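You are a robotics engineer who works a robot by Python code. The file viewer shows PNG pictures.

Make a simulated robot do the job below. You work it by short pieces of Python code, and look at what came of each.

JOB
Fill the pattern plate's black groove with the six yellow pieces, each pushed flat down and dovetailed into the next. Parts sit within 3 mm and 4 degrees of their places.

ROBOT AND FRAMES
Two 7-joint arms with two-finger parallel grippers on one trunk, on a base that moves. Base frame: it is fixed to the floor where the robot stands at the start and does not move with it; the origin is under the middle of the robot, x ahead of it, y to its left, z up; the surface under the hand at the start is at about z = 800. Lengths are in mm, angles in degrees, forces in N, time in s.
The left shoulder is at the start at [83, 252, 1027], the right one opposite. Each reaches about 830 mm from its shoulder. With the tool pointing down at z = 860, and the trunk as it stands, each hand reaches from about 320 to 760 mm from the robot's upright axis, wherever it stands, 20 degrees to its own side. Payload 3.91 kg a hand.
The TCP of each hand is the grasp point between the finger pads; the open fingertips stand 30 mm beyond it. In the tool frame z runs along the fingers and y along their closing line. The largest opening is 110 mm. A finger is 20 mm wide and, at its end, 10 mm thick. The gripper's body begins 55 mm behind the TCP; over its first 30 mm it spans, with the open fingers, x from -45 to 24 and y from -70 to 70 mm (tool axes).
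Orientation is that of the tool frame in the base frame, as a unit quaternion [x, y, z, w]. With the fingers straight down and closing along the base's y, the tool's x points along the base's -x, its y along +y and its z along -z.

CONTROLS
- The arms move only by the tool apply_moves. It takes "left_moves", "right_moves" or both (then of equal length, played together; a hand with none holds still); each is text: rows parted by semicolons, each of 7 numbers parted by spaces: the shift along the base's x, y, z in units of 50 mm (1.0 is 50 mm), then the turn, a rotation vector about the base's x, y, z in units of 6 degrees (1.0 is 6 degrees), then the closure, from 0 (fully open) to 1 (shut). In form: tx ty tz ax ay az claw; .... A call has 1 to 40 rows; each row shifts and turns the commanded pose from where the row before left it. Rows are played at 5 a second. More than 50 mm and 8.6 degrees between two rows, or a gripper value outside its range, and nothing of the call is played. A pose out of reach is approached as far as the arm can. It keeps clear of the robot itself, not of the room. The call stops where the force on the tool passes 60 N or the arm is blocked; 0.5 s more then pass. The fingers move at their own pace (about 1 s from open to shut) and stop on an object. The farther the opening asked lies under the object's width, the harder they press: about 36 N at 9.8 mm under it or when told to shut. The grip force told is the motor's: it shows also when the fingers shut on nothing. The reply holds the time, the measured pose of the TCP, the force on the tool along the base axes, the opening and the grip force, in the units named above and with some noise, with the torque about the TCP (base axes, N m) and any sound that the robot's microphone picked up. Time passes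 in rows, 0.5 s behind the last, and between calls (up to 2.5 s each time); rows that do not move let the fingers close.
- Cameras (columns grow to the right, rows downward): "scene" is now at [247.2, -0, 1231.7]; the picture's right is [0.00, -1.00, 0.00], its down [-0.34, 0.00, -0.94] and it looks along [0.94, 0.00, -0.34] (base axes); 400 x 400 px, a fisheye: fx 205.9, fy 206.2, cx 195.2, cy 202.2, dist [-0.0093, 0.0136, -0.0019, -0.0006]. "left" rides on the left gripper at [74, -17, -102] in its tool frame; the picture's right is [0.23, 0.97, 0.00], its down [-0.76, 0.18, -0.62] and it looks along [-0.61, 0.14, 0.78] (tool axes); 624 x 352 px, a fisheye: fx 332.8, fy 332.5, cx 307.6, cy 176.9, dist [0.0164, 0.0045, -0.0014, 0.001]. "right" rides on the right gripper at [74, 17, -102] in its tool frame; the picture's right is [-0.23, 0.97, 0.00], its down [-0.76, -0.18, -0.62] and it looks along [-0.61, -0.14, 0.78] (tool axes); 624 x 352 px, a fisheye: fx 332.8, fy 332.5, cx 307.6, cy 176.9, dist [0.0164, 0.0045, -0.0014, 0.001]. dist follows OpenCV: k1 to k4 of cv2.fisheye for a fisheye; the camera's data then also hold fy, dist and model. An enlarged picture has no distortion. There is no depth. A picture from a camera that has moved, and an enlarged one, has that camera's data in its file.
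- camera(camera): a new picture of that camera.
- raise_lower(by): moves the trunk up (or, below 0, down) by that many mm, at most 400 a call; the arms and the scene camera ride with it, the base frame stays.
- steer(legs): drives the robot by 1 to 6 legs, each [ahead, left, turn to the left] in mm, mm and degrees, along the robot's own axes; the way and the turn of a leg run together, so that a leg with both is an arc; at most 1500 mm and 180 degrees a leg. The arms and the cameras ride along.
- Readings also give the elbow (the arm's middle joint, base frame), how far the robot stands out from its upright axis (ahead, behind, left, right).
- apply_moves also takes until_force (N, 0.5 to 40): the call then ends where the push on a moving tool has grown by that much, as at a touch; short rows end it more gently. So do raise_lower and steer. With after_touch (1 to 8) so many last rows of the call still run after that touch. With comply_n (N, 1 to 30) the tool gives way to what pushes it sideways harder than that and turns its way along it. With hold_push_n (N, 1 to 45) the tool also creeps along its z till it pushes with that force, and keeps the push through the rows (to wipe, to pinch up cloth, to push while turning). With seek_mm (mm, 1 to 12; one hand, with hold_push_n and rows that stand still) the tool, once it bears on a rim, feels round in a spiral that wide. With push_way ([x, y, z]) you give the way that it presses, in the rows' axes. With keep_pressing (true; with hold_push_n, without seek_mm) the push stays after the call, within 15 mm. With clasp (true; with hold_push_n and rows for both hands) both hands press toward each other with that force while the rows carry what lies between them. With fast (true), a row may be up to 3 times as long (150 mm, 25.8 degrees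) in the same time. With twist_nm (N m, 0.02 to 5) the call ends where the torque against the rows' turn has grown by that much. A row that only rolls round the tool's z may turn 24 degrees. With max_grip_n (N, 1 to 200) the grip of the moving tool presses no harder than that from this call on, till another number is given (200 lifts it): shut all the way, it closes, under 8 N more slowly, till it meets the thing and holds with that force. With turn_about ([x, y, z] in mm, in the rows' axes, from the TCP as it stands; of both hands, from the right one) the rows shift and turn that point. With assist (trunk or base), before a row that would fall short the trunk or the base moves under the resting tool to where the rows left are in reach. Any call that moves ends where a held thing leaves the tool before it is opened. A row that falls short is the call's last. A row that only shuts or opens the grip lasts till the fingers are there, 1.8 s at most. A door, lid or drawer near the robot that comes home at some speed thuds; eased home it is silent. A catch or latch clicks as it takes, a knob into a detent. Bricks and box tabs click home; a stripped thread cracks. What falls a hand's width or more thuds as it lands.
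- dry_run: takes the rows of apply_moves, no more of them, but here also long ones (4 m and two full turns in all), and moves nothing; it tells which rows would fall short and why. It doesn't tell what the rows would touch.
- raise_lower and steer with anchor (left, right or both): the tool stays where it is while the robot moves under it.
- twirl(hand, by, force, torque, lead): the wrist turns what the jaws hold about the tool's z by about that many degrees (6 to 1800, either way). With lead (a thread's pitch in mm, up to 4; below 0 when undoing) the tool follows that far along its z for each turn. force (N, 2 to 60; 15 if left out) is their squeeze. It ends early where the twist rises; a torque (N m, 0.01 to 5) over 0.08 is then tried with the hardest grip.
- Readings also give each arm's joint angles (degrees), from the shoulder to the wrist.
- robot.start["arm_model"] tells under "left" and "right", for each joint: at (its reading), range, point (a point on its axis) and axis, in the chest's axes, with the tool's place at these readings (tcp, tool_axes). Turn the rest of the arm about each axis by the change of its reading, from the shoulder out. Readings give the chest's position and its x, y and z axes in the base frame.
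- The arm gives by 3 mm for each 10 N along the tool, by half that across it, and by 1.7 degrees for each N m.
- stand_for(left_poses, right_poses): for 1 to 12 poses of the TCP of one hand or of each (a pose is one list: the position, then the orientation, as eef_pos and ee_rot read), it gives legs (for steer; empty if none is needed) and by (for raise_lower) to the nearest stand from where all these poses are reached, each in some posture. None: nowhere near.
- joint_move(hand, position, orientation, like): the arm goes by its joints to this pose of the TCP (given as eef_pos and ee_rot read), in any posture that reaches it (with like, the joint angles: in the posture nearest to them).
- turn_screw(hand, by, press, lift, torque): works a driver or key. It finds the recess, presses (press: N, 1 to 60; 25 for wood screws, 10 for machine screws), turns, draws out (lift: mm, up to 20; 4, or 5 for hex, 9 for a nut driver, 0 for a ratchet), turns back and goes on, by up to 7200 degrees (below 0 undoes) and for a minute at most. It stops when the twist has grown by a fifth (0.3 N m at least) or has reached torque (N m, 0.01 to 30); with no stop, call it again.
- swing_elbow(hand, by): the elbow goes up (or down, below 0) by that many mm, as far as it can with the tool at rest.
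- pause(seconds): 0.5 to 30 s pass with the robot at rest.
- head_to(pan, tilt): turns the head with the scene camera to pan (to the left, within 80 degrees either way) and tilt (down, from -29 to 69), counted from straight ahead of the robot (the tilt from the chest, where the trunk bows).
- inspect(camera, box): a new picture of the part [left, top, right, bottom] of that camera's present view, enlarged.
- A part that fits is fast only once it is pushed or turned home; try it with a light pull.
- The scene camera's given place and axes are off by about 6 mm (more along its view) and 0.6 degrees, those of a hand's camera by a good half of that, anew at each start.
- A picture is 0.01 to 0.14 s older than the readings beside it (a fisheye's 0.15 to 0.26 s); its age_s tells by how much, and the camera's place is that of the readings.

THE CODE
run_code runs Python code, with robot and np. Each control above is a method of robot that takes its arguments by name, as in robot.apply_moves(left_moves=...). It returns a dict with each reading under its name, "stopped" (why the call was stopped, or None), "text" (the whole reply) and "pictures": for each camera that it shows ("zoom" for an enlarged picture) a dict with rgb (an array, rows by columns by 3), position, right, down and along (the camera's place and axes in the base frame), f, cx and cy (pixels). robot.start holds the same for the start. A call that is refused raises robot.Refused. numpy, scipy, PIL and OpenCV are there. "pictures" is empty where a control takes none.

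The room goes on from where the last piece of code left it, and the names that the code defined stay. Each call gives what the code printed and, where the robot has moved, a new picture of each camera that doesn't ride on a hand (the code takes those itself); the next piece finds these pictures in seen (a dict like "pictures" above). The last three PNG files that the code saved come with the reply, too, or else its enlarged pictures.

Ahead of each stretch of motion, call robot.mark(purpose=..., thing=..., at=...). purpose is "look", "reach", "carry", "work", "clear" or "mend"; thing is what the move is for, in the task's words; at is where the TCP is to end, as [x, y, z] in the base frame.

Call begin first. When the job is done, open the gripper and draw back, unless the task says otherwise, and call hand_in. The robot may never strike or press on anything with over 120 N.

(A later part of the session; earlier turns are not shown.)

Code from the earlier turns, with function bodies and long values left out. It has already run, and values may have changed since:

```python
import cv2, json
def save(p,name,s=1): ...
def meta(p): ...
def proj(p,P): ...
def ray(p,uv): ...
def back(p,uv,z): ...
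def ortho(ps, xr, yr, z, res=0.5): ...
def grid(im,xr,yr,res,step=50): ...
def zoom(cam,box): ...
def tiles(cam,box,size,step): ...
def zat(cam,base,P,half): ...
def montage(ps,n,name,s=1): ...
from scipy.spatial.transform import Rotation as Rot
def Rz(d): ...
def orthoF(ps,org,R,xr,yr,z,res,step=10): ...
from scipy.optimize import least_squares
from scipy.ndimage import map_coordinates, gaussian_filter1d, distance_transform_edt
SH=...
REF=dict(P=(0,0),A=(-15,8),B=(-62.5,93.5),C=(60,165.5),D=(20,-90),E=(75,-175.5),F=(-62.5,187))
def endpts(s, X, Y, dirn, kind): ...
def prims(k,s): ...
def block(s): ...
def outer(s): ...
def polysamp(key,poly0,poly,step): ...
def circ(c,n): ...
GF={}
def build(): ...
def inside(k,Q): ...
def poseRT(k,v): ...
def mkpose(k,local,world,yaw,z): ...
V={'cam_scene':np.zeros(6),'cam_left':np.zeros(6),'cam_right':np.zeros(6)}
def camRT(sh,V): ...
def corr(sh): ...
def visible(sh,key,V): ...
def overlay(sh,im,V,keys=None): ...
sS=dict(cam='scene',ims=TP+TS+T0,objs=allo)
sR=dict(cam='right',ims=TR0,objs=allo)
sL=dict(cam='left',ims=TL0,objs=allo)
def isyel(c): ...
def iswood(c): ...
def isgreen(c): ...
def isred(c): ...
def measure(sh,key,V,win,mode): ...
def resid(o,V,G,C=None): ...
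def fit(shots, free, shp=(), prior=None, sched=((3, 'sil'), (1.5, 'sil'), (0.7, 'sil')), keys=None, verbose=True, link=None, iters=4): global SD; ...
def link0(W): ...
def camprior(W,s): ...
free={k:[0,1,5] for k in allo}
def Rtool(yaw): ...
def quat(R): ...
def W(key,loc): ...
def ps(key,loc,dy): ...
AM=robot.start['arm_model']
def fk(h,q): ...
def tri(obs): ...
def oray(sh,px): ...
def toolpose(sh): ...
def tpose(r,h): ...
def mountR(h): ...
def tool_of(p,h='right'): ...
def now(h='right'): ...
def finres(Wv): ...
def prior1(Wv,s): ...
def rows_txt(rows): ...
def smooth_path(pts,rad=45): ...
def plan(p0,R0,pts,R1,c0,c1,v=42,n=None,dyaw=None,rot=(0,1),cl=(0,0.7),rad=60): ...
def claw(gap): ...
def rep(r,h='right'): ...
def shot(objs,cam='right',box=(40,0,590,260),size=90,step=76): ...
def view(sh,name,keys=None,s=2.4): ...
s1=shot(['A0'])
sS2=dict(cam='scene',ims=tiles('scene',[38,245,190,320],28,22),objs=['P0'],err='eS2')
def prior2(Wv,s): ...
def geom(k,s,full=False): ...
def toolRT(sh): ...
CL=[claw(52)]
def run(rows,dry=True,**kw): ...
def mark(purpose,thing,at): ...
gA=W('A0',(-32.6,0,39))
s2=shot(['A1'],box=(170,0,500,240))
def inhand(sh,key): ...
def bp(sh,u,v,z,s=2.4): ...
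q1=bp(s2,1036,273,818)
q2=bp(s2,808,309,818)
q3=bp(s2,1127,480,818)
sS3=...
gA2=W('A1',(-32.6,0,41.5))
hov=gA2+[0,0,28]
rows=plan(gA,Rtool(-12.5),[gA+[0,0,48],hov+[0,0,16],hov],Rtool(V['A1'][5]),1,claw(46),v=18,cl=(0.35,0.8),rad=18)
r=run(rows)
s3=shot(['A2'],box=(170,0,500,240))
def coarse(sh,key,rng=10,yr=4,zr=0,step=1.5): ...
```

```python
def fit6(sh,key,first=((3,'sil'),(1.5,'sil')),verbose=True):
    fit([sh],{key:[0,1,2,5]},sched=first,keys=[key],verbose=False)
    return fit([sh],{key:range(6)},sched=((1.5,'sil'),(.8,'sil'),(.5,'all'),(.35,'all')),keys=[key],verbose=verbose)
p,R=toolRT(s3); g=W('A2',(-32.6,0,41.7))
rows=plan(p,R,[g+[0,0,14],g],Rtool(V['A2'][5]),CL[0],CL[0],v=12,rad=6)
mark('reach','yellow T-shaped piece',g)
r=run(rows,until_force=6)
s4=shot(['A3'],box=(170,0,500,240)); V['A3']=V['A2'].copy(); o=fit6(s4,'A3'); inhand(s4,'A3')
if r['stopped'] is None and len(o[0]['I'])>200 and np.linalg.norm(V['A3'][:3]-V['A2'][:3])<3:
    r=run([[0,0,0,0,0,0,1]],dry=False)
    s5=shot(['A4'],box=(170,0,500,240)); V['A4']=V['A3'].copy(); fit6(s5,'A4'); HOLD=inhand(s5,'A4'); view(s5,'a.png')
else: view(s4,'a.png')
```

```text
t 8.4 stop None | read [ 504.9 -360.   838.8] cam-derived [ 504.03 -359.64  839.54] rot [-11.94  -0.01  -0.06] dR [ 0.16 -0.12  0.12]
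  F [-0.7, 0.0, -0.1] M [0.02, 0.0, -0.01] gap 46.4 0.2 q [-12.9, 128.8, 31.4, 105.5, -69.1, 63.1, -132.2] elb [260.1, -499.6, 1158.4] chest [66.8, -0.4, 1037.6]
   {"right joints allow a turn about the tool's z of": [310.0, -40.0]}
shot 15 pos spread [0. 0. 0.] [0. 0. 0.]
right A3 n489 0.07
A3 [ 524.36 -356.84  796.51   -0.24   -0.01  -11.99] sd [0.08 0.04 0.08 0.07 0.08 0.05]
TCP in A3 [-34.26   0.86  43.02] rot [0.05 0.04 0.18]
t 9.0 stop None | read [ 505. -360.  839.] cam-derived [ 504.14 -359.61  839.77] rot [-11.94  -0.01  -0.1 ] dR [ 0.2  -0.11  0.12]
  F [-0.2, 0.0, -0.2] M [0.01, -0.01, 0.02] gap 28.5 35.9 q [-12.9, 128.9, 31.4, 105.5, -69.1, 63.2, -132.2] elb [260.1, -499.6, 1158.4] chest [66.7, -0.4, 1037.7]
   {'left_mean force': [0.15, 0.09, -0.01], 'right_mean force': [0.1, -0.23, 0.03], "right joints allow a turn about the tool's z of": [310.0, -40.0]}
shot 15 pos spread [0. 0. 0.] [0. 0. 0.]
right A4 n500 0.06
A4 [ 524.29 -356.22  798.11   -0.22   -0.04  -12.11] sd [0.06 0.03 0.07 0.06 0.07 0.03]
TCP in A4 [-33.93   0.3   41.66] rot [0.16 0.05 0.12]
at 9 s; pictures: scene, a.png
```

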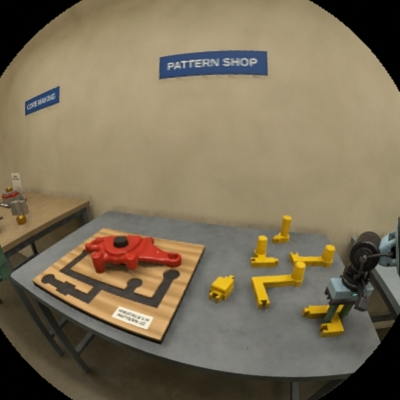

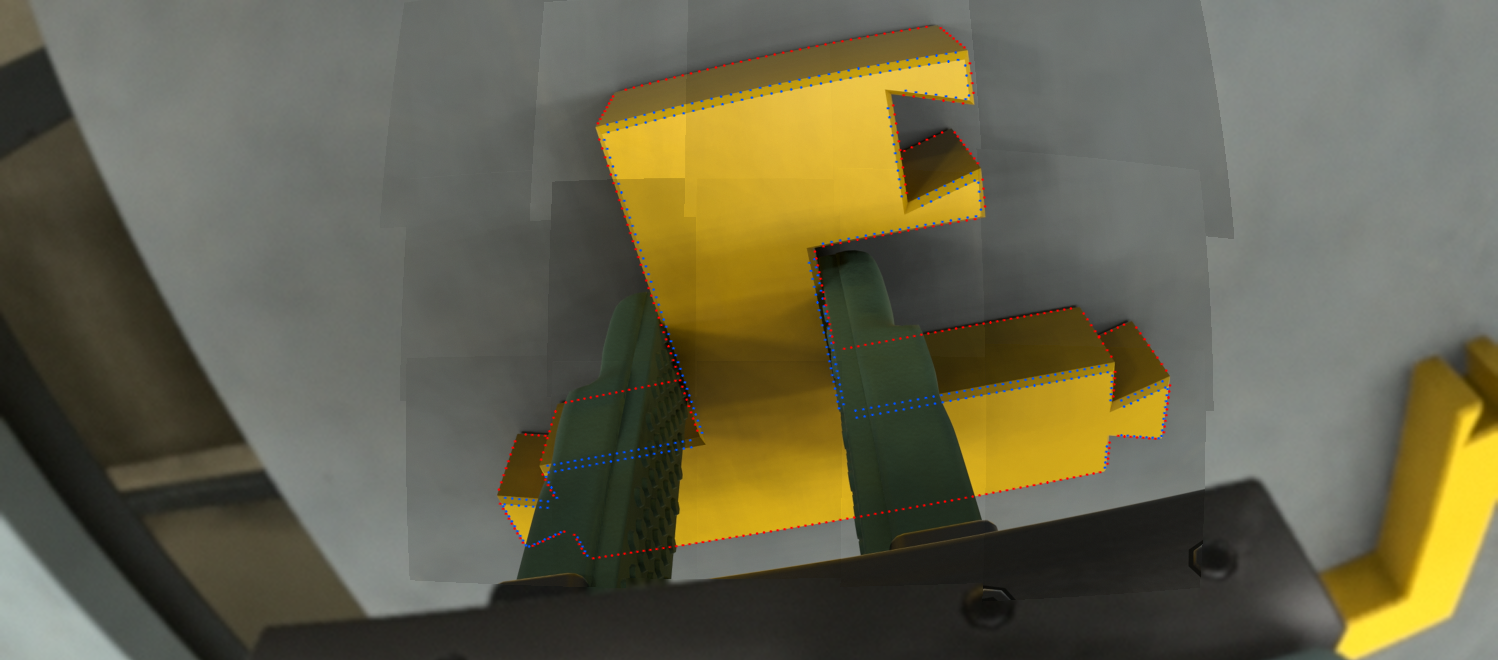

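```python
print([q['age_s'] for q in s4['ims']],[q['age_s'] for q in s5['ims']])
s6=shot(['A5'],box=(170,0,500,240),size=64,step=52); print([q['age_s'] for q in s6['ims']][:3]); V['A5']=V['A4'].copy(); fit6(s6,'A5'); inhand(s6,'A5')
V['A6']=V['A0'].copy(); s1b=dict(s1,objs=['A6'],err=None); fit6(s1b,'A6')
XB0=SH['XB'];LA=SH['A1']-SH['A2']
fit([s1b,s3,s4,s6],{k:range(6) for k in('A6','A2','A3','A5')},shp=['w','H','c','dz','A1','A2','A3','XB','mn','mt','ml','fn','ft','fl'],prior=lambda Wv,s:[(s['XB']-XB0)/0.03,(s['A1']-s['A2']-LA)/0.1],sched=((.5,'all'),(.35,'all'),(.25,'all')))
inhand(s4,'A3');HOLD=inhand(s6,'A5'); view(s6,'a.png')
```

```text
[0.182, 0.182, 0.182, 0.182, 0.182, 0.182, 0.182, 0.182, 0.182, 0.182, 0.182, 0.182, 0.182, 0.182, 0.182] [0.184, 0.184, 0.184, 0.184, 0.184, 0.184, 0.184, 0.184, 0.184, 0.184, 0.184, 0.184, 0.184, 0.184, 0.184]
shot 35 pos spread [0. 0. 0.] [0. 0. 0.]
[0.184, 0.184, 0.184]
right A5 n500 0.06
A5 [ 524.28 -356.23  798.1    -0.21   -0.02  -12.11] sd [0.05 0.03 0.06 0.05 0.06 0.03]
TCP in A5 [-33.94   0.33  41.67] rot [0.16 0.03 0.1 ]
right A6 n600 0.08
A6 [ 469.59 -358.69  795.18    0.07   -0.06  -12.42] sd [0.07 0.04 0.11 0.09 0.1  0.04]
right A6 n543 0.01 | right A2 n538 0.01 | right A3 n487 0.01 | right A5 n502 0.01
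A6 [ 469.62 -358.66  795.39    0.06   -0.    -12.44] sd [0.07 0.04 0.14 0.07 0.09 0.03]
A2 [ 523.08 -356.44  796.91   -0.03    0.2   -11.96] sd [0.07 0.04 0.12 0.06 0.08 0.03]
A3 [ 524.3  -356.81  796.64   -0.19    0.21  -12.04] sd [0.08 0.04 0.11 0.05 0.07 0.04]
A5 [ 524.27 -356.19  798.21   -0.17    0.2   -12.13] sd [0.07 0.04 0.11 0.05 0.07 0.03]
{'w': 14.7, 'H': 22.97, 'c': 1.01, 'dz': 0.51, 'A1': 69.96, 'A2': -49.82, 'A3': 44.83, 'XB': -65.3, 'mn': 4.56, 'mt': 8.5, 'ml': 13.06, 'fn': 5.54, 'ft': 9.54, 'fl': 13.05}
TCP in A3 [-34.36   0.84  42.81] rot [ 0.1  -0.19  0.17]
TCP in A5 [-34.07   0.27  41.49] rot [ 0.19 -0.19  0.12]
at 9 s; pictures: a.png
```

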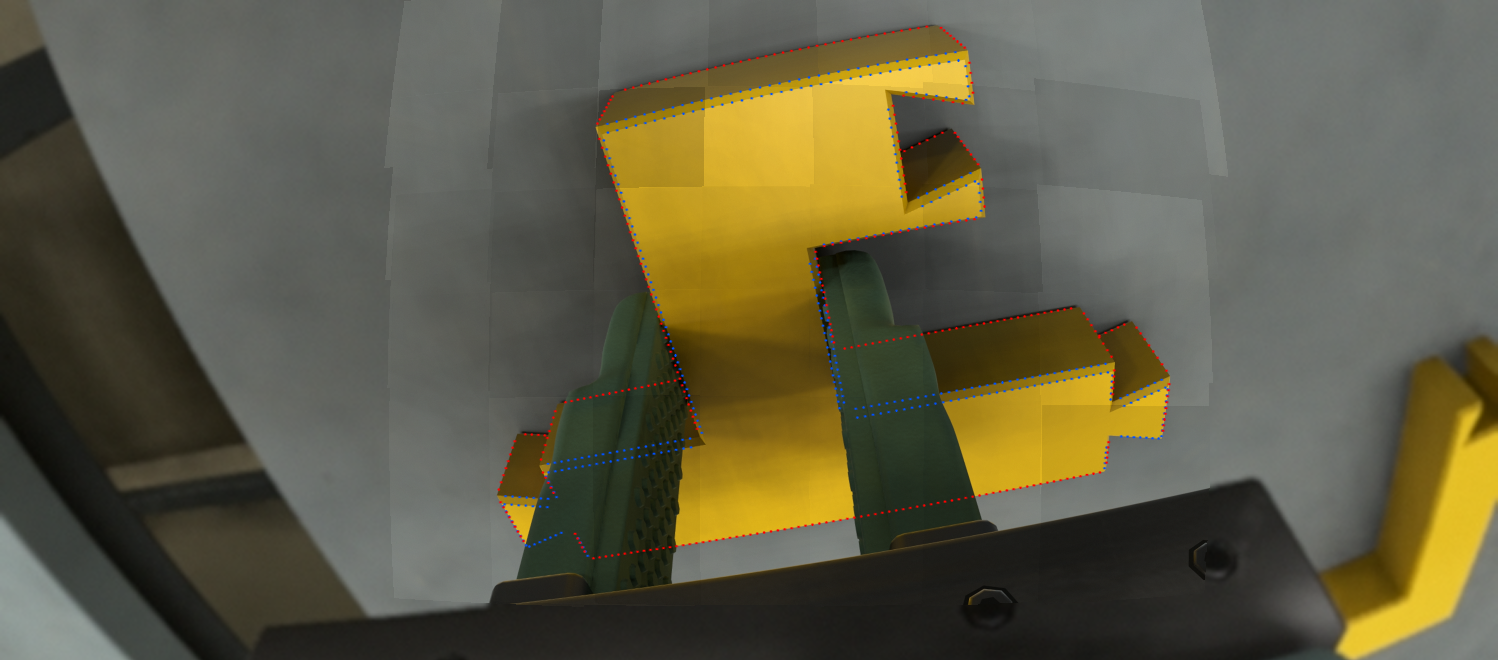

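```python
GR=dict(A=((-33,0,42),0),D=((0,-64,42),-90),E=((62,SH['YR'],42),0),B=((SH['XB'],SH['YB'],42),-90),C=((55,SH['YL'],42),0),F=((SH['XB'],SH['YF'],90),-15))
def gp(key,k,dz=0): return W(key,np.array(GR[k][0])+[0,0,dz]),V[key][5]+GR[k][1]
def torob(st,p,y): return Rz(-st[2])@(p-np.array([st[0],st[1],0])),y-st[2]
p,R=now(); y0=-11.94
def dry_seq(seq):
    rows=[];pp,yy=p,y0
    for q,y in seq: rows.append([*((q-pp)/50),0,0,(y-yy)/6,1]);pp,yy=q,y
    return robot.dry_run(right_moves=rows_txt(rows))['text']
for st in((158,93,25),(200,130,10),(130,60,35)):
    print(st,dry_seq([(p+[0,0,130],y0),torob(st,*gp('P0','A',100)),torob(st,*gp('P0','A'))]))
CH=np.array(r['chest axes']).T; CP=np.array(r['chest position'])
def iks(pos,yaw,n=40,seed=0):
    rs=np.random.RandomState(seed); rg=np.array(AM['right']['range']); pc=CH.T@(pos-CP); Rc=CH.T@Rtool(yaw); out=[]
    def f(q):
        t,Rq,_=fk('right',q); m=np.minimum(q-rg[:,0],rg[:,1]-q)
        return np.r_[t-pc,Rot.from_matrix(Rq@Rc.T).as_rotvec()*300,0.03*np.maximum(0,35-m)]
    for i in range(n):
        q0=np.array([120,40,70,80,80,-90,0])+rs.randn(7)*[30,20,40,10,60,5,60]
        if i%2: q0[5]=90
        s=least_squares(f,np.clip(q0,rg[:,0]+1,rg[:,1]-1),bounds=(rg[:,0],rg[:,1]),max_nfev=60)
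        if np.abs(s.fun[:6]).max()<1: out.append((np.minimum(s.x-rg[:,0],rg[:,1]-s.x).min(),s.x,CH@fk('right',s.x)[2][3]+CP))
    return sorted(out,key=lambda a:-a[0])
st=(158,93,25)
for k,key in(('A','P0'),('B','P0'),('E','E0'),('B','B0')):
    o=iks(*torob(st,*gp(key,k)),n=10); print(k,key,torob(st,*gp(key,k)))
    for m,q,e in o[:10:2]: print('   ',round(m),q.round(),e.round())
```

```text
(158, 93, 25) right hand would fall short: row 2, 3 (row 2: joint 2 at its end (1 is at the shoulder); short by 120.0 mm and 10.0 degrees; another posture of the arm reaches the last pose; with assist the robot looks for a place from which the rows are in reach)
(200, 130, 10) right hand would fall short: row 2, 3 (row 2: joint 2 at its end (1 is at the shoulder); short by 211.0 mm and 6.0 degrees; another posture of the arm reaches the last pose; with assist the robot looks for a place from which the rows are in reach)
(130, 60, 35) right hand would fall short: row 2, 3 (row 2: joint 2 at its end (1 is at the shoulder); short by 57.0 mm and 8.0 degrees; another posture of the arm reaches the last pose; with assist the robot looks for a place from which the rows are in reach)
A P0 (array([508.1636996 , -17.8012722 , 852.66458803]), np.float64(-40.247232168606324))
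    33 [ 135.   14. -101.   93.  100.  -82.  117.] [ 408. -307. 1082.]
    31 [132.  15. -97.  93. -82.  84. -63.] [ 410. -309. 1069.]
B P0 (array([545.26382422,  76.01768035, 852.66458803]), np.float64(-130.24723216860633))
    19 [ 133.   -4. -101.   67.  -77.   83.   20.] [ 410. -200. 1074.]
E E0 (array([ 347.12816784, -732.64641863,  837.98094546]), np.float64(-123.75068189793112))
    35 [ 135.   27.   99.   74. -103.  -80.   25.] [ 363. -428. 1075.]
    29 [129.  26.  94.  74. -96. -86.  24.] [ 368. -425. 1048.]
    19 [ 141.   28.  103.   74.   69.   75. -153.] [ 355. -433. 1100.]
    16 [ 119.   26.   85.   74.   96.   95. -156.] [ 368. -426. 1003.]
B B0 (array([ 396.82202465, -370.45383779,  837.98094546]), np.float64(-61.05643772093008))
    16 [ 96.  79. -59. 128.  88. -96. 108.] [ 167. -575.  999.]
    0 [167. -23. 137. 128.  69.  49. 161.] [ 329. -141. 1223.]
    0 [ 167.  -23.  137.  128. -111.  -49.  -19.] [ 329. -141. 1223.]
at 9 s; pictures: scene
```

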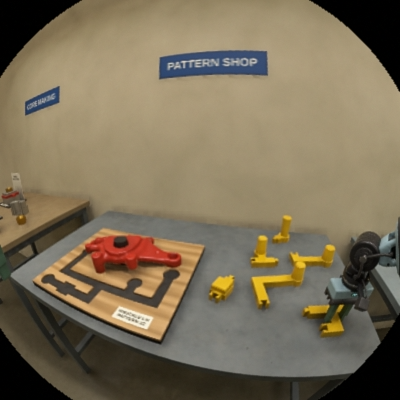

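```python
def Rtilt(az,tilt): # fingers point toward azimuth az, camera on the upper side
    return Rz(az)@Rot.from_euler('y',-tilt,degrees=True).as_matrix()@Rtool(180)
def dry_seq2(seq):
    rows=[];pp,RR=p,Rtool(y0)
    for q,Rq in seq: rows.append([*((q-pp)/50),*(np.degrees(Rot.from_matrix(Rq@RR.T).as_rotvec())/6),1]);pp,RR=q,Rq
    try: return robot.dry_run(right_moves=rows_txt(rows))['text'][:170]
    except robot.Refused as e: return str(e)
for sh_,hd in(((380,-20),57),((390,-10),52),((390,-10),60)):
    b=np.array([*sh_,0])-Rz(hd)@[83,-252,0]; st=(b[0],b[1],hd); print(np.round(st))
    def T(key,k,dz=0): q,y=torob(st,*gp(key,k,dz)); return q,Rtool(y)
    pre=[(p+[0,0,110],Rtool(y0)),T('P0','A',100)]
    print('  A',dry_seq2(pre+[T('P0','A')]))
    for k in 'DEBC': print('  ',k,dry_seq2(pre+[T(k+'0',k,110),T(k+'0',k),T(k+'0',k,110),T('P0',k,100),T('P0',k)]))
    def TF(key,az,dz): return torob(st,*gp(key,'F',dz))[0],Rtilt(az-hd,35)
    mid=(torob(st,np.array([780,50,1000.]),0)[0],Rtilt(20-hd,35))
    print('   F',dry_seq2(pre+[mid,TF('F0',-45,80),TF('F0',-45,0),TF('F0',-45,110),mid,TF('P0',97,100),TF('P0',97,0)]))
```

```text
[123.  48.  57.]
  A every row is in reach
   D every row is in reach
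   E every row is in reach
   B every row is in reach
   C every row is in reach
   F every row is in reach
[140.  80.  52.]
  A every row is in reach
   D every row is in reach
   E every row is in reach
   B every row is in reach
   C every row is in reach
   F every row is in reach
[130.  44.  60.]
  A every row is in reach
   D every row is in reach
   E every row is in reach
   B every row is in reach
   C every row is in reach
   F every row is in reach
at 9 s; pictures: scene
```

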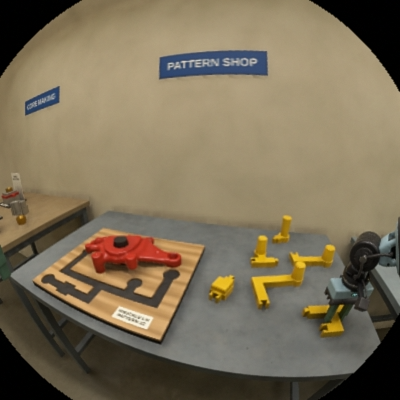

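```python
STAND=(135,65,54)
p,R=toolRT(s6); q,y=torob(STAND,*gp('P0','A',75)); print(q,y)
rows=plan(p,R,[p+[0,0,70],q],Rtool(y),1,1,v=30,rot=(0.15,1))
mark('carry','yellow T-shaped piece',q)
r=run(rows)
mark('look','room to turn beside the table',q)
r=robot.head_to(pan=75,tilt=35); print(r['stopped'],r['head pan, tilt']); save(robot.camera(camera='scene')['pictures']['scene'],'a.png',2)
```

```text
[ 471.99129475 -264.08139751  927.66458803] -69.24723216860633
t 11.9 stop None | read [ 470.9 -264.2  927.6] cam-derived [ 471.22 -264.11  926.72] rot [-69.09  -0.1   -0.23] dR [-0.09  0.04  0.03]
  F [1.5, 0.0, -1.1] M [0.01, 0.02, 0.0] gap 28.5 36.5 q [-5.5, 135.5, 41.6, 114.1, -61.6, 70.6, -61.1] elb [260.6, -471.3, 1207.7] chest [66.8, -0.5, 1037.4]
   {"right joints allow a turn about the tool's z of": [240.0, -110.0]}
None [75.0, 35.0]
at 14 s; pictures: scene, a.png
```

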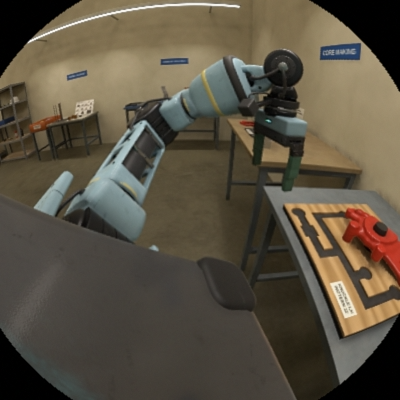

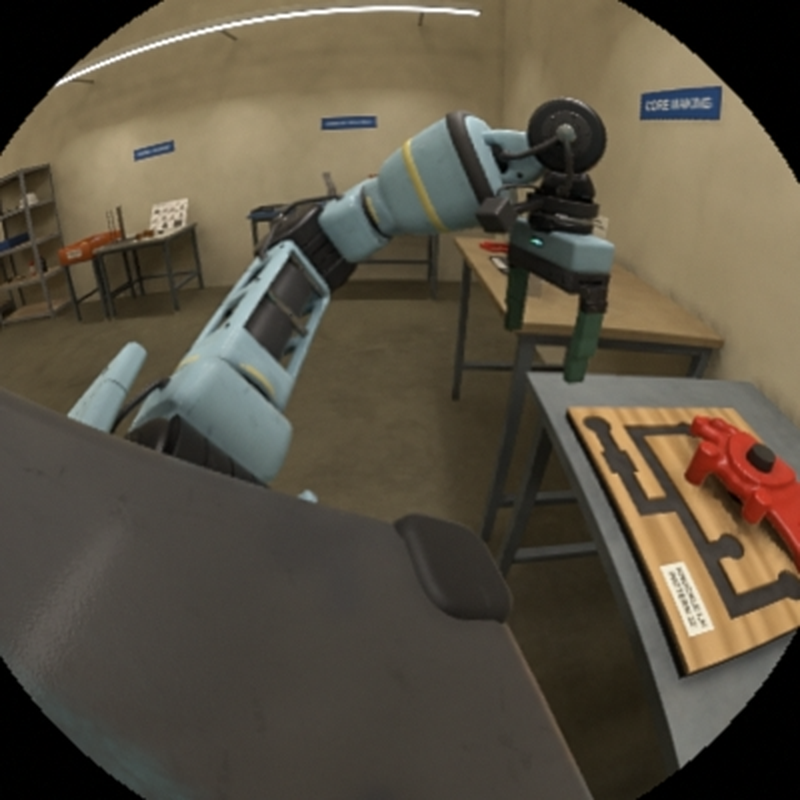

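```python
th=np.radians(STAND[2]); v=Rz(-STAND[2]/2)@[STAND[0],STAND[1],0]/(np.sin(th/2)/(th/2))
mark('carry','yellow T-shaped piece',gp('P0','A',75)[0])
r=robot.steer(legs=[[float(v[0]),float(v[1]),float(STAND[2])]]); rep(r); print(r['robot x, y, heading'])
mark('look','pattern plate and yellow pieces',r['right_eef_pos'])
r=robot.head_to(pan=-52,tilt=42); rep(r)
V['P1']=V['P0'].copy()
def setheld(sh,key):
    p,R=toolRT(sh); Ro=R@HOLD[0]; to=p+R@HOLD[1]; V[key]=RT2pose(key[0],Ro,to)
def RT2pose(k,R,t):
    z=R[:,2]; ax=np.cross([0,0,1],z); s=np.linalg.norm(ax); rv=ax/max(s,1e-12)*np.arctan2(s,z[2]); Y=Rot.from_rotvec(rv).as_matrix().T@R
    return np.array([*(t+R@[*REF[k],0]),*np.degrees(rv[:2]),np.degrees(np.arctan2(Y[1,0],Y[0,0]))])
s7=shot(['A7','P1'],box=(10,0,615,260)); setheld(s7,'A7'); fit6(s7,'A7'); inhand(s7,'A7')
coarse(s7,'P1',rng=15,yr=2,zr=2); fit6(s7,'P1'); view(s7,'a.png')
```

```text
t 16.5 stop None | read [620.9 303.6 926.8] cam-derived [621.1  303.31 925.72] rot [-13.79  -0.26  -0.2 ] dR [ 0.06  0.04 -0.11]
  F [0.0, -0.2, -1.3] M [-0.03, 0.04, 0.01] gap 28.5 35.1 q [-5.5, 135.5, 41.5, 114.0, -61.6, 70.6, -61.3] elb [671.1, 12.4, 1208.5] chest [172.4, 121.9, 1038.0]
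[135.4, 66.7, 55.3]
t 19.0 stop None | read [621.7 302.3 926.8] cam-derived [619.59 303.16 927.07] rot [-13.87  -0.17  -0.12] dR [ 0.09 -0.06 -0.14]
  F [-0.2, -0.2, -1.2] M [-0.01, 0.0, 0.05] gap 28.5 35.9 q [-5.5, 135.5, 41.5, 114.1, -61.6, 70.6, -61.3] elb [671.1, 12.4, 1208.5] chest [172.8, 121.9, 1037.8]
shot 32 pos spread [0. 0. 0.] [0. 0. 0.]
right A7 n511 0.01
A7 [640.08 305.91 885.75   0.1   -0.35 -14.16] sd [0.04 0.02 0.04 0.04 0.05 0.02]
TCP in A7 [-33.96   0.45  41.45] rot [ 0.29  0.12 -0.25]
coarse P1 1.67 (array([-6., -3.,  2.]), np.float64(0.0))
right P1 n1805 0.08
P1 [652.88 280.21 812.94  -0.04   0.2  -15.26] sd [0.02 0.03 0.02 0.01 0.02 0.01]
at 19 s; pictures: scene, a.png
```

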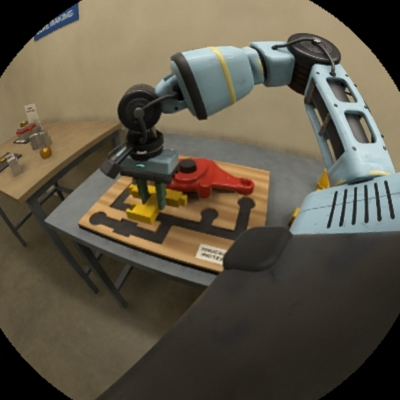

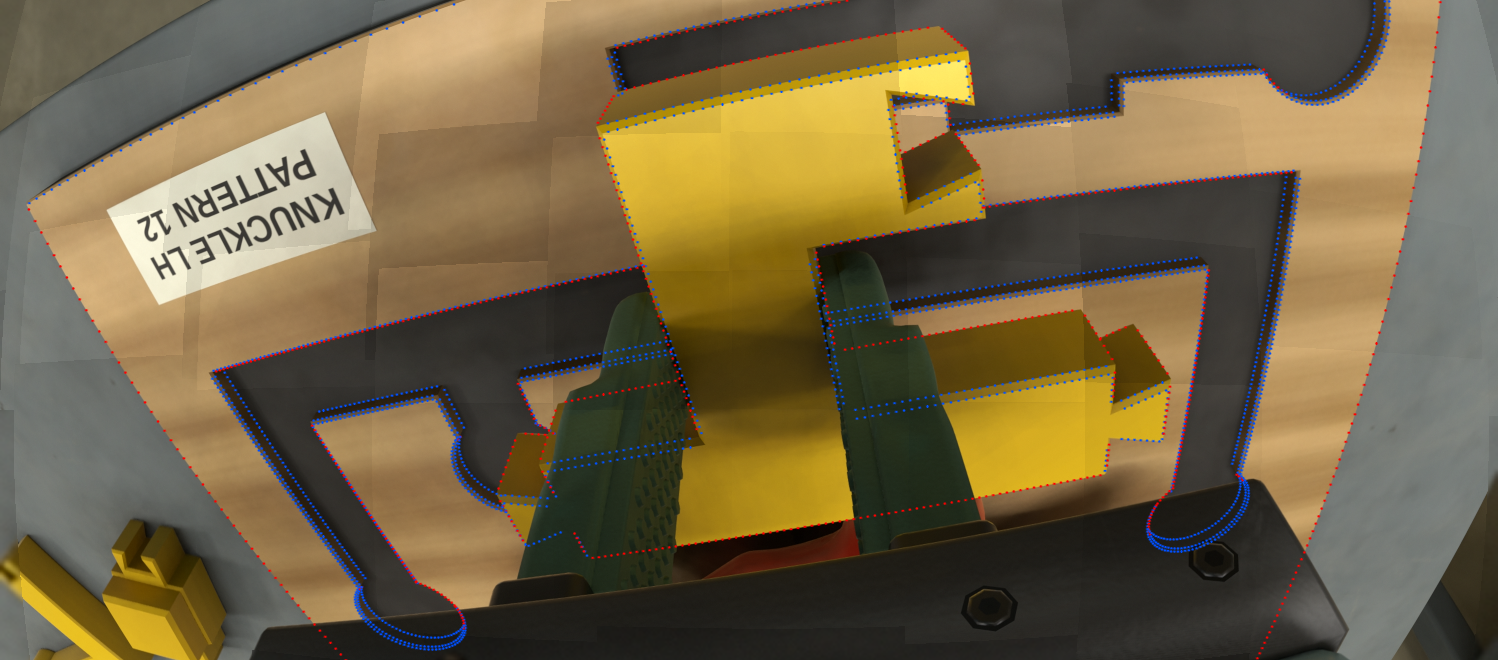

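```python
measure0=measure
def measure(sh,key,V,win,mode):
    if sh.get('far'): return measure0(sh,key,V,max(win,0.7),'sil')
    return measure0(sh,key,V,win,mode)
for s_ in(sS,sR,sL,sS2): s_['far']=True
SH['dgz']=0.5;build()
fit([s7],{'P1':range(6)},shp=['g','cg','dgz','D'],keys=['P1'],sched=((.8,'all'),(.5,'all')))
fr=dict(free); fr.update({k:range(6) for k in('P1','A7','A2','A5')})
s1['use']=['A0']
fit([sS,sR,sL,s1,sS2,s3,s6,s7],fr,shp=[k for k in SH if k not in('cb','bc','rc','px1')],prior=prior2,link=link0,sched=((.5,'all'),(.35,'all')),iters=3)
def rel(sh,key,pk):
    k=key[0]; Ro,to=poseRT(k,V[key]); Rp,tp=poseRT('P',V[pk]); v=RT2pose(k,Rp.T@Ro,Rp.T@(to-tp)); v[:2]-=REF[k]
    poly,cs=prims(k,SH); pts=np.c_[np.array(poly),np.zeros(len(poly))]; d=(pts@Ro.T+to-tp)@Rp-pts
    print(key,'in plate: dXYZ',v[:3].round(2),'tilt',v[3:5].round(2),'yaw',v[5].round(2),'| X',d[:,0].min().round(2),d[:,0].max().round(2),'Y',d[:,1].min().round(2),d[:,1].max().round(2),'Z',d[:,2].min().round(2),d[:,2].max().round(2)); return v
rel(s7,'A7','P1'); HOLD=inhand(s7,'A7')
```

```text
right P1 n1690 0.04
P1 [652.92 280.24 812.42  -0.06   0.19 -15.25] sd [0.02 0.03 0.04 0.01 0.02 0.01]
{'g': 15.48, 'cg': 0.75, 'dgz': 0.53, 'D': 7.06}
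scene P0 n1333 0.04 | scene A0 n183 0.05 | scene B0 n174 0.05 | scene C0 n340 0.04 | scene D0 n185 0.06 | scene E0 n257 0.06 | scene F0 n159 0.05 | right P0 n635 0.07 | right A0 n232 0.03 | right B0 n117 0.03 | right C0 n257 0.04 | right D0 n144 0.03 | right E0 n205 0.03 | left P0 n859 0.03 | left A0 n212 0.04 | left B0 n130 0.06 | left C0 n78 0.07 | left E0 n165 0.02 | right A0 n610 0.02 | scene P0 n1351 0.04 | right A2 n594 0.02 | right A5 n505 0.01 | right A7 n514 0.01 | right P1 n1745 0.03
P0 [657.6  282.56 810.39   0.     0.   -15.23] sd [1.17 0.97 1.22 0.09]
A0 [ 469.8  -359.98  796.59    0.      0.    -12.48] sd [0.8  0.61 0.09]
B0 [676.92 -73.96 796.59   0.     0.    54.  ] sd [1.12 0.66 0.11]
C0 [ 691.02 -245.56  796.59    0.      0.    -91.59] sd [0.8  0.67 0.1 ]
D0 [ 820.98 -233.73  796.59    0.      0.     -4.99] sd [1.14 0.84 0.16]
E0 [ 785.01 -437.77  796.59    0.      0.    -98.68] sd [1.44 0.88 0.12]
F0 [ 968.19 -381.74  796.59    0.      0.   -157.34] sd [1.3  1.08 0.44]
zt [796.59] sd [1.23]
cam_scene [-1.49  6.76 -8.27  0.63 -0.05 -0.24] sd [0.58 0.77 0.87 0.02 0.08 0.03]
cam_left [-0.37  1.65  2.47 -0.09  0.03  0.16] sd [0.31 0.3  0.99 0.08 0.09 0.09]
cam_right [-1.21 -1.84 -2.71 -0.16 -0.42 -0.07] sd [0.28 0.27 1.02 0.06 0.08 0.08]
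fin [0.21 9.6 ] sd [0.34 0.15]
e1 [ 0.3  -1.1   0.97 -0.05  0.01 -0.05] sd [0.51 0.52 0.53 0.06 0.06 0.06]
eL [-0.81  0.45 -0.26  0.04  0.03 -0.02] sd [0.58 0.57 0.54 0.07 0.07 0.07]
eR [ 0.69  0.6  -0.55  0.01 -0.06  0.02] sd [0.46 0.45 0.5  0.06 0.06 0.06]
eS2 [ 0.07  0.21 -0.1  -0.01 -0.   -0.  ] sd [0.24 0.25 0.32 0.02 0.03 0.02]
P1 [652.88 280.37 812.68  -0.05   0.14 -15.22] sd [0.58 0.35 1.03 0.06 0.07 0.1 ]
A7 [640.01 305.96 885.89   0.11  -0.39 -14.13] sd [0.57 0.33 0.97 0.07 0.08 0.1 ]
A2 [ 523.04 -356.38  797.07   -0.02    0.15  -11.93] sd [0.57 0.32 0.99 0.08 0.09 0.1 ]
A5 [ 524.2  -356.14  798.34   -0.15    0.16  -12.1 ] sd [0.58 0.31 0.97 0.07 0.08 0.1 ]
{'w': 14.69, 'H': 22.94, 'c': 1.01, 'g': 15.46, 'cg': 0.73, 'D': 7.09, 'YL': 170.67, 'YR': -180.76, 'XL': 134.54, 'XR': 128.5, 'RL': 22.62, 'RR': 25.65, 'YD': -92.42, 'XD': 52.18, 'RD': 22.64, 'XB': -65.25, 'YB': 95.37, 'hB': 24.72, 'YF': 190.68, 'RF': 25.62, 'A1': 69.91, 'A2': -49.8, 'A3': 44.8, 'C1': 70.69, 'D1': -50.71, 'D2': -135.2, 'E1': -135.91, 'B1': 45.54, 'B2': 140.21, 'F1': 140.89, 'mn': 4.54, 'mt': 8.5, 'ml': 13.04, 'fn': 5.53, 'ft': 9.54, 'fl': 13.04, 'bh': 22.71, 'bH': 39.5, 'C0': 20.15, 'Ct': 16.98, 'CH': 72.82, 'D0': 19.99, 'Dt': 16.75, 'DH': 83.55, 'E0': 23.12, 'Et': 19.83, 'EH': 73.47, 'F0': 16.07, 'Ft': 19.66, 'FH': 107.98, 'px0': -104.67, 'py0': -240.24, 'py1': 240.05, 'dz': 0.5, 'dgz': 0.58}
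A7 in plate: dXYZ [-4.28 13.21 73.2 ] tilt [ 0.3  -0.46] yaw 1.09 | X -5.7 -2.94 Y 11.97 13.78 Z 72.56 73.77
TCP in A7 [-33.87   0.44  41.33] rot [ 0.26  0.16 -0.28]
at 19 s; pictures: none, as the robot has not moved
```

```python
def target(sh,key,pk,dz,off=(0,0)):
    p,R=toolRT(sh); Ro,to=poseRT(key[0],V[key]); Rp,tp=poseRT('P',V[pk]); td=tp+Rp@[off[0],off[1],dz]
    D=Rp@Ro.T; return td+D@(p-to),D@R
def still(n=1): return np.tile([0,0,0,0,0,0,CL[0]],(n,1))
cnt=[10]
def newkey(k): cnt[0]+=1; return k+str(cnt[0])
PK=['P1']; PLACED={}
def look(k,name='a.png',held=True,rng=6,box=(10,0,615,260)):
    global HOLD
    key=newkey(k);pk=newkey('P'); V[pk]=V[PK[0]].copy(); oth={j:newkey(j) for j in PLACED if j!=k}
    def seto():
        Rp,tp=poseRT('P',V[pk])
        for j,kk in oth.items(): V[kk]=RT2pose(j,Rp@PLACED[j][0],Rp@PLACED[j][1]+tp)
    sh=shot([key,pk]+list(oth.values()),box=box); seto(); sh['oth']=oth
    if held: setheld(sh,key); fit6(sh,key,first=((2,'sil'),),verbose=False); HOLD=inhand(sh,key)
    else: Rp,tp=poseRT('P',V[pk]); V[key]=RT2pose(k,Rp@PLACED[k][0],Rp@PLACED[k][1]+tp)
    if rng: coarse(sh,pk,rng=rng,yr=1,zr=2); seto()
    o=fit6(sh,pk,first=((2,'sil'),(1.2,'sil')),verbose=False); seto(); PK[0]=pk
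    if not held: Rp,tp=poseRT('P',V[pk]); V[key]=RT2pose(k,Rp@PLACED[k][0],Rp@PLACED[k][1]+tp); fit6(sh,key,first=((1.5,'sil'),),verbose=False)
    fit([sh],{key:range(6),pk:range(6)},keys=[key,pk],sched=((.3,'all'),))
    rel(sh,key,pk); view(sh,name); return sh,key,pk
p,R=toolRT(s7); q,Rq=target(s7,'A7','P1',13)
rows=plan(p,R,[q+[0,0,18],q],Rq,1,1,v=20,rad=12)
mark('carry','yellow T-shaped piece',q)
r=run(np.vstack([rows,still()]))
sh,key,pk=look('A')
```

```text
t 20.4 stop None | read [622.7 289.6 867.1] cam-derived [621.26 288.9  866.16] rot [-14.85   0.36  -0.28] dR [ 0.2  -0.11  0.15]
  F [-0.6, -0.3, -1.6] M [-0.01, 0.0, 0.0] gap 28.5 35.6 q [-9.9, 134.1, 37.1, 118.1, -68.2, 63.2, -57.5] elb [680.1, 15.4, 1186.1] chest [172.8, 121.9, 1037.8]
   {"right joints allow a turn about the tool's z of": [230.0, -120.0]}
shot 32 pos spread [0. 0. 0.] [0. 0. 0.]
TCP in A11 [-33.87   0.44  41.31] rot [ 0.26  0.11 -0.28]
coarse P12 2.77 (array([ 0.,  0., -2.]), np.float64(0.0))
right A11 n549 0.01 | right P12 n1209 0.03
A11 [641.32 291.25 824.78  -0.04   0.18 -15.12] sd [0.03 0.02 0.04 0.04 0.04 0.02]
P12 [654.12 279.94 809.52  -0.06   0.09 -15.22] sd [0.02 0.04 0.02 0.01 0.02 0.01]
A11 in plate: dXYZ [-0.35 -0.47 15.25] tilt [0.   0.09] yaw 0.1 | X -0.48 -0.22 Y -0.59 -0.42 Z 15.21 15.36
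at 20 s; pictures: scene, a.png
```

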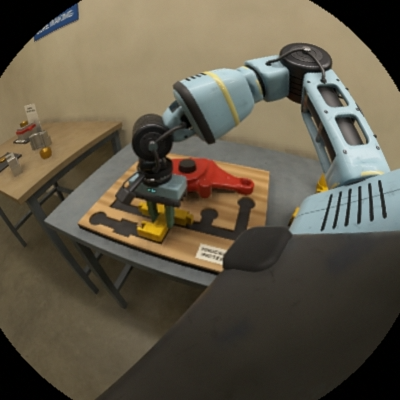

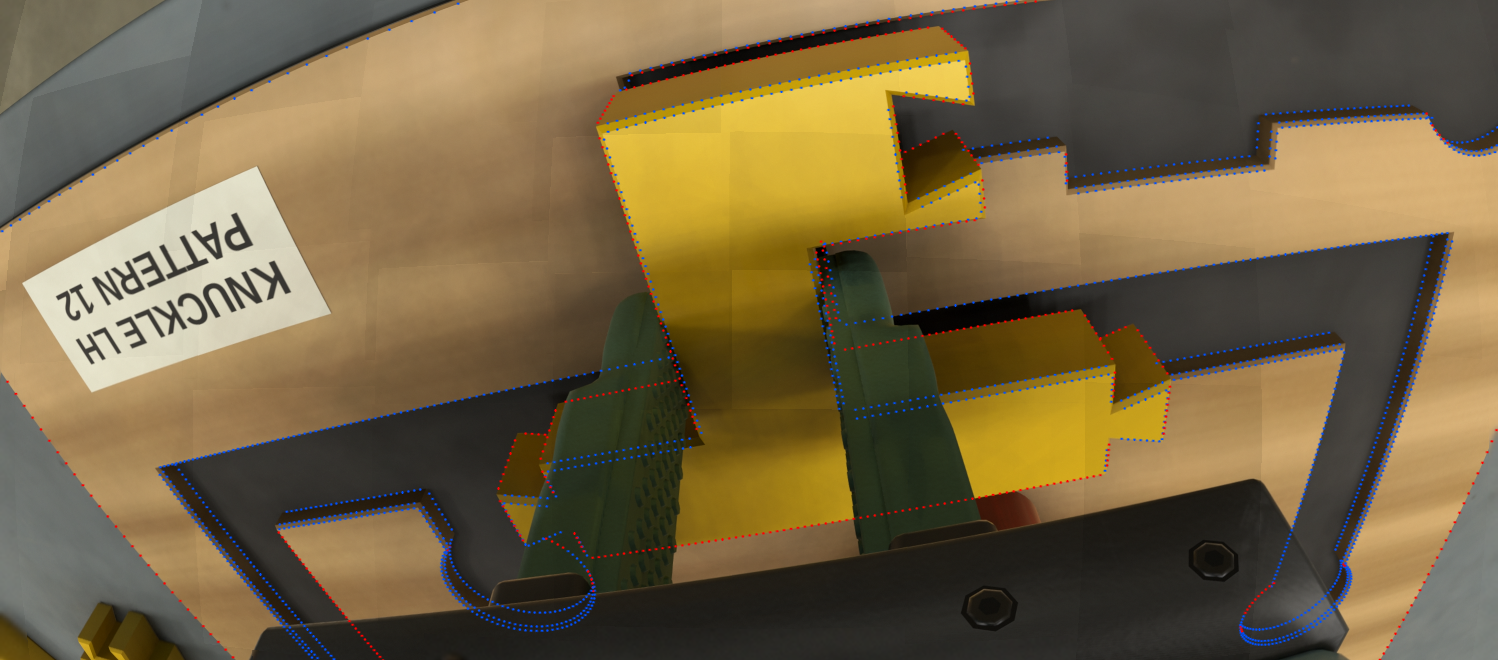

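```python
def insert(sh,key,pk,thing,dz=-2.5,force=9,v=3.5,off=(0,0),lead=4):
    p,R=toolRT(sh); q,Rq=target(sh,key,pk,dz,off); n=poseRT('P',V[pk])[0][:,2]; h=(p-q)@n
    rows=plan(p,R,[q+n*(h-lead),q],Rq,CL[0],CL[0],v=v,rad=1.5,rot=(0,lead/h))
    mark('work',thing,q+n*max(0,1.5-dz)); return run(np.vstack([rows,still(2)]),until_force=force)
r=insert(sh,key,pk,'yellow T-shaped piece')
sh,key,pk=look('A',rng=0)
```

```text
t 22.4 stop stopped in row 8 (right hand): the force on the tool changed by as much as was asked; the commanded pose now lies on the row's line, as far along as the tool got | read [622.2 289.3 855.5] cam-derived [620.11 288.68 854.81] rot [-14.83   0.33  -0.31] dR [ 0.23 -0.09  0.13]
  F [0.9, 0.5, 0.7] M [0.05, 0.1, -0.02] gap 28.5 37.0 q [-11.2, 134.5, 36.5, 118.2, -69.5, 61.6, -57.0] elb [681.6, 19.3, 1181.7] chest [172.6, 121.8, 1037.7]
   {"right joints allow a turn about the tool's z of": [230.0, -120.0], 'stopped in row 8 (right hand)': "the force on the tool changed by as much as was asked; the commanded pose now lies on the row's line, as far along as the tool got"}
shot 32 pos spread [0. 0. 0.] [0. 0. 0.]
TCP in A13 [-33.86   0.41  41.3 ] rot [ 0.26  0.13 -0.23]
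right A13 n479 0.01 | right P14 n1188 0.03
A13 [640.18 291.   813.45  -0.12   0.15 -15.09] sd [0.04 0.02 0.04 0.04 0.05 0.02]
P14 [652.66 279.03 812.17  -0.17   0.1  -15.22] sd [0.02 0.04 0.02 0.01 0.02 0.01]
A13 in plate: dXYZ [-0.19  0.27  1.29] tilt [0.03 0.06] yaw 0.13 | X -0.36 -0.02 Y 0.12 0.34 Z 1.23 1.37
at 22 s; pictures: scene, a.png
```

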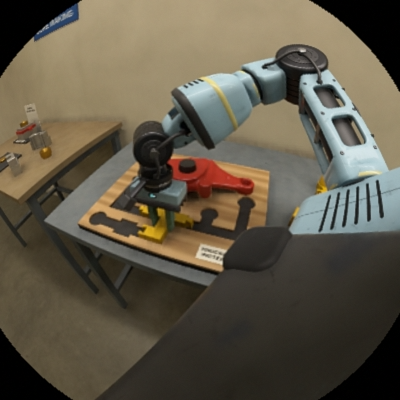

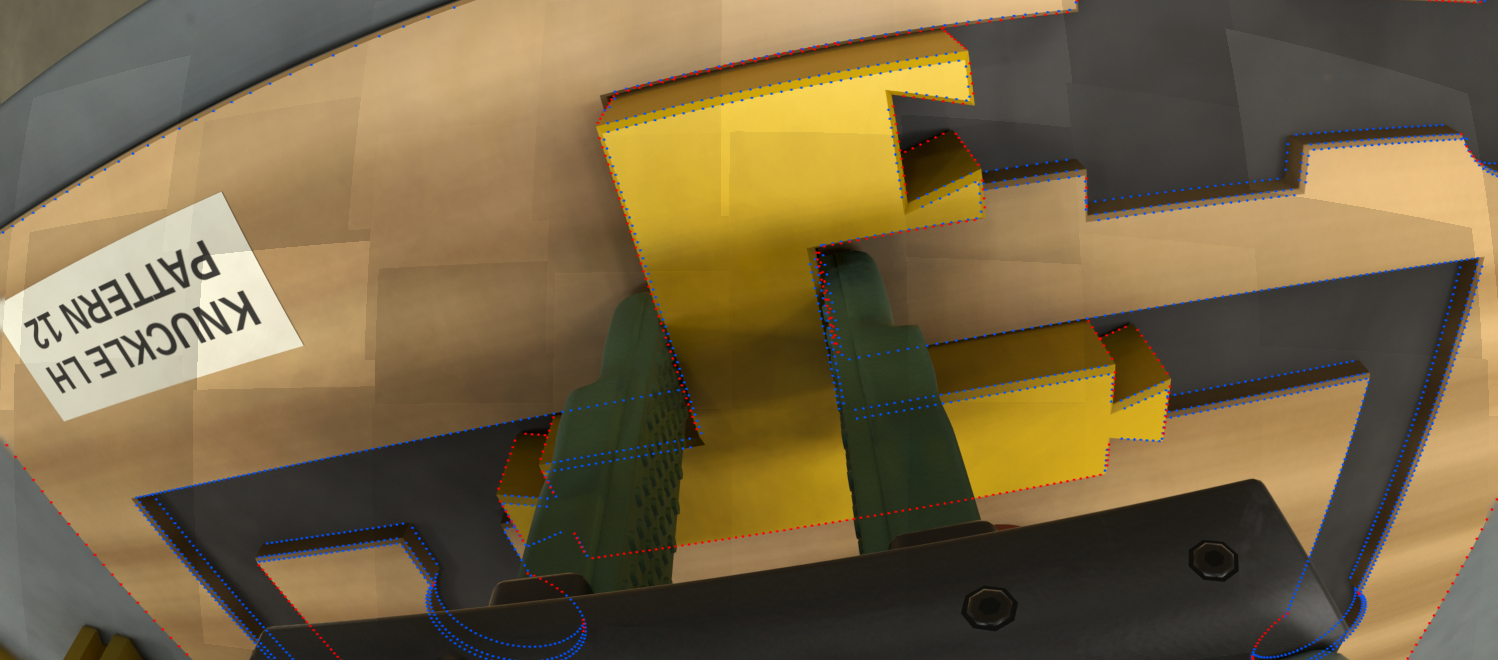

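```python
def store(key,pk):
    k=key[0]; Ro,to=poseRT(k,V[key]); Rp,tp=poseRT('P',V[pk]); PLACED[k]=(Rp.T@Ro,Rp.T@(to-tp))
store(key,pk)
p,R=toolRT(sh)
GR['D']=((0,-63,41.7),-90)
hov,y=gp('D0','D',78); hov=hov+[-3,-2,0]
up=np.array([p[0],p[1],945.])
mark('clear','yellow T-shaped piece',p)
r=run([[0,0,0,0,0,0,claw(41)]],dry=False)
rows=plan(p,R,[up,hov+[0,0,30],hov],Rtool(y),CL[0],CL[0],rot=(0.1,0.95),rad=45)
mark('reach','yellow tee with riser',hov)
r=run(np.vstack([rows,still()]))
def lookpick(k,prev,name='a.png',rng=10,box=(120,0,520,250)):
    key=newkey(k); V[key]=V[prev].copy(); sh=shot([key],box=box)
    if rng: coarse(sh,key,rng=rng,yr=2,zr=2)
    o=fit6(sh,key); inhand(sh,key); view(sh,name); sh['n']=len(o[0]['I']); return sh,key
sh,key=lookpick('D','D0')
```

```text
t 23.0 stop None | read [622.3 289.2 855.4] cam-derived [620.16 288.54 854.78] rot [-14.84   0.36  -0.33] dR [ 0.13 -0.1   0.13]
  F [0.8, -0.6, -0.6] M [0.0, 0.0, -0.04] gap 41.3 0.1 q [-11.2, 134.5, 36.5, 118.2, -69.5, 61.6, -57.0] elb [681.6, 19.3, 1181.7] chest [172.7, 121.8, 1037.8]
   {'left_mean force': [0.18, 0.31, 0.15], 'right_mean force': [-0.31, 0.05, 0.44], "right joints allow a turn about the tool's z of": [230.0, -120.0]}
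t 27.6 stop None | read [ 803.3 -206.6  915.2] cam-derived [ 800.95 -207.39  916.4 ] rot [-95.26   0.08  -0.05] dR [ 0.05 -0.08 -0.09]
  F [0.4, -0.4, 1.3] M [0.0, -0.03, 0.0] gap 41.3 0.1 q [-49.4, 54.5, 101.9, 97.8, -91.5, 107.4, -57.9] elb [528.1, -314.4, 1015.7] chest [172.7, 121.8, 1038.2]
   {"right joints allow a turn about the tool's z of": [230.0, -110.0]}
shot 24 pos spread [0. 0. 0.] [0. 0. 0.]
coarse D15 3.01 (array([-7. , -2.5, -2. ]), np.float64(-1.0))
right D15 n466 0.02
D15 [ 814.74 -234.84  797.88    0.02   -0.01   -4.91] sd [0.04 0.06 0.11 0.08 0.1  0.03]
TCP in D15 [  3.93 -63.79 118.51] rot [-90.35   0.09  -0.08]
at 28 s; pictures: scene, a.png
```

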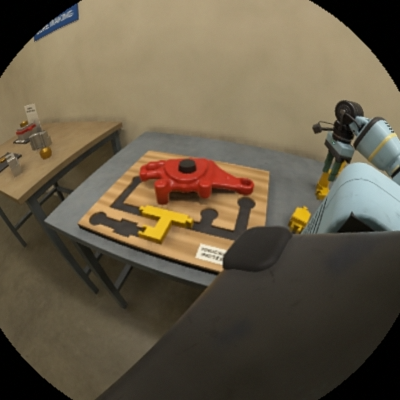

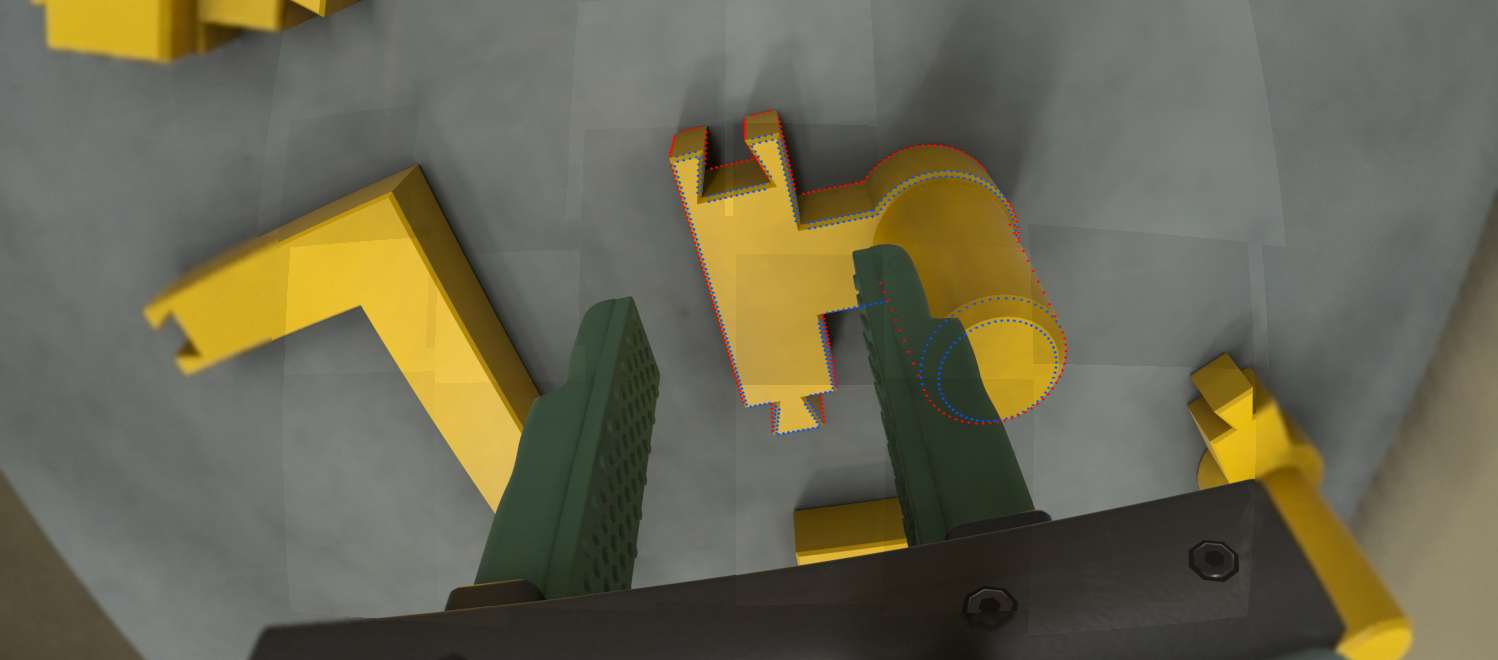

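```python
def grab(sh,key,thing,Rg=None,lead=0.45):
    global HOLD
    k=key[0]; p,R=toolRT(sh); g,y=gp(key,k); h=p[2]-g[2]
    rows=plan(p,R,[g+[0,0,h*(1-lead)],g],Rtool(y) if Rg is None else Rg,CL[0],CL[0],v=20,rad=10,rot=(0,lead))
    mark('reach',thing,g); r=run(rows,until_force=6)
    s2,k2=lookpick(k,key,rng=0)
    if r['stopped'] is None and s2['n']>120 and np.linalg.norm(V[k2][:3]-V[key][:3])<4.5:
        r=run([[0,0,0,0,0,0,1]],dry=False); s2,k2=lookpick(k,k2,rng=0); HOLD=inhand(s2,k2)
    else: print('NOT CLOSED')
    return s2,k2
sh,key=grab(sh,key,'yellow tee with riser',lead=0.3)
```

```text
t 31.2 stop None | read [ 798.9 -204.3  839.3] cam-derived [ 798.92 -204.2   839.79] rot [-94.77  -0.01   0.  ] dR [-0.    0.01 -0.01]
  F [-0.6, 0.8, -0.9] M [-0.01, -0.01, -0.02] gap 41.3 0.1 q [-46.5, 51.3, 88.4, 100.9, -94.7, 96.6, -58.0] elb [511.9, -317.6, 999.6] chest [172.7, 121.8, 1038.2]
   {"right joints allow a turn about the tool's z of": [230.0, -110.0]}
shot 24 pos spread [0. 0. 0.] [0. 0. 0.]
right D16 n344 0.02
D16 [ 817.19 -233.35  798.13    0.08    0.03   -4.93] sd [0.03 0.07 0.09 0.12 0.09 0.04]
TCP in D16 [ -0.73 -62.47  41.61] rot [-89.84  -0.05  -0.08]
t 31.8 stop None | read [ 798.9 -204.3  839.2] cam-derived [ 798.97 -204.13  839.7 ] rot [-94.77  -0.03  -0.01] dR [ 0.   -0.13 -0.02]
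  F [0.3, -0.7, -0.1] M [0.0, -0.04, 0.0] gap 28.5 35.7 q [-46.5, 51.3, 88.4, 100.9, -94.7, 96.6, -58.0] elb [511.9, -317.6, 999.6] chest [172.7, 121.8, 1038.1]
   {'left_mean force': [0.06, -0.15, 0.16], 'right_mean force': [-0.21, 0.05, -0.28], "right joints allow a turn about the tool's z of": [230.0, -110.0]}
shot 24 pos spread [0. 0. 0.] [0. 0. 0.]
right D17 n271 0.01
D17 [ 816.39 -233.3   798.51    0.12    0.02   -4.57] sd [0.04 0.08 0.09 0.13 0.09 0.05]
TCP in D17 [  0.29 -62.22  41.12] rot [-90.2   -0.07  -0.13]
TCP in D17 [  0.29 -62.22  41.12] rot [-90.2   -0.07  -0.13]
at 32 s; pictures: scene, a.png
```

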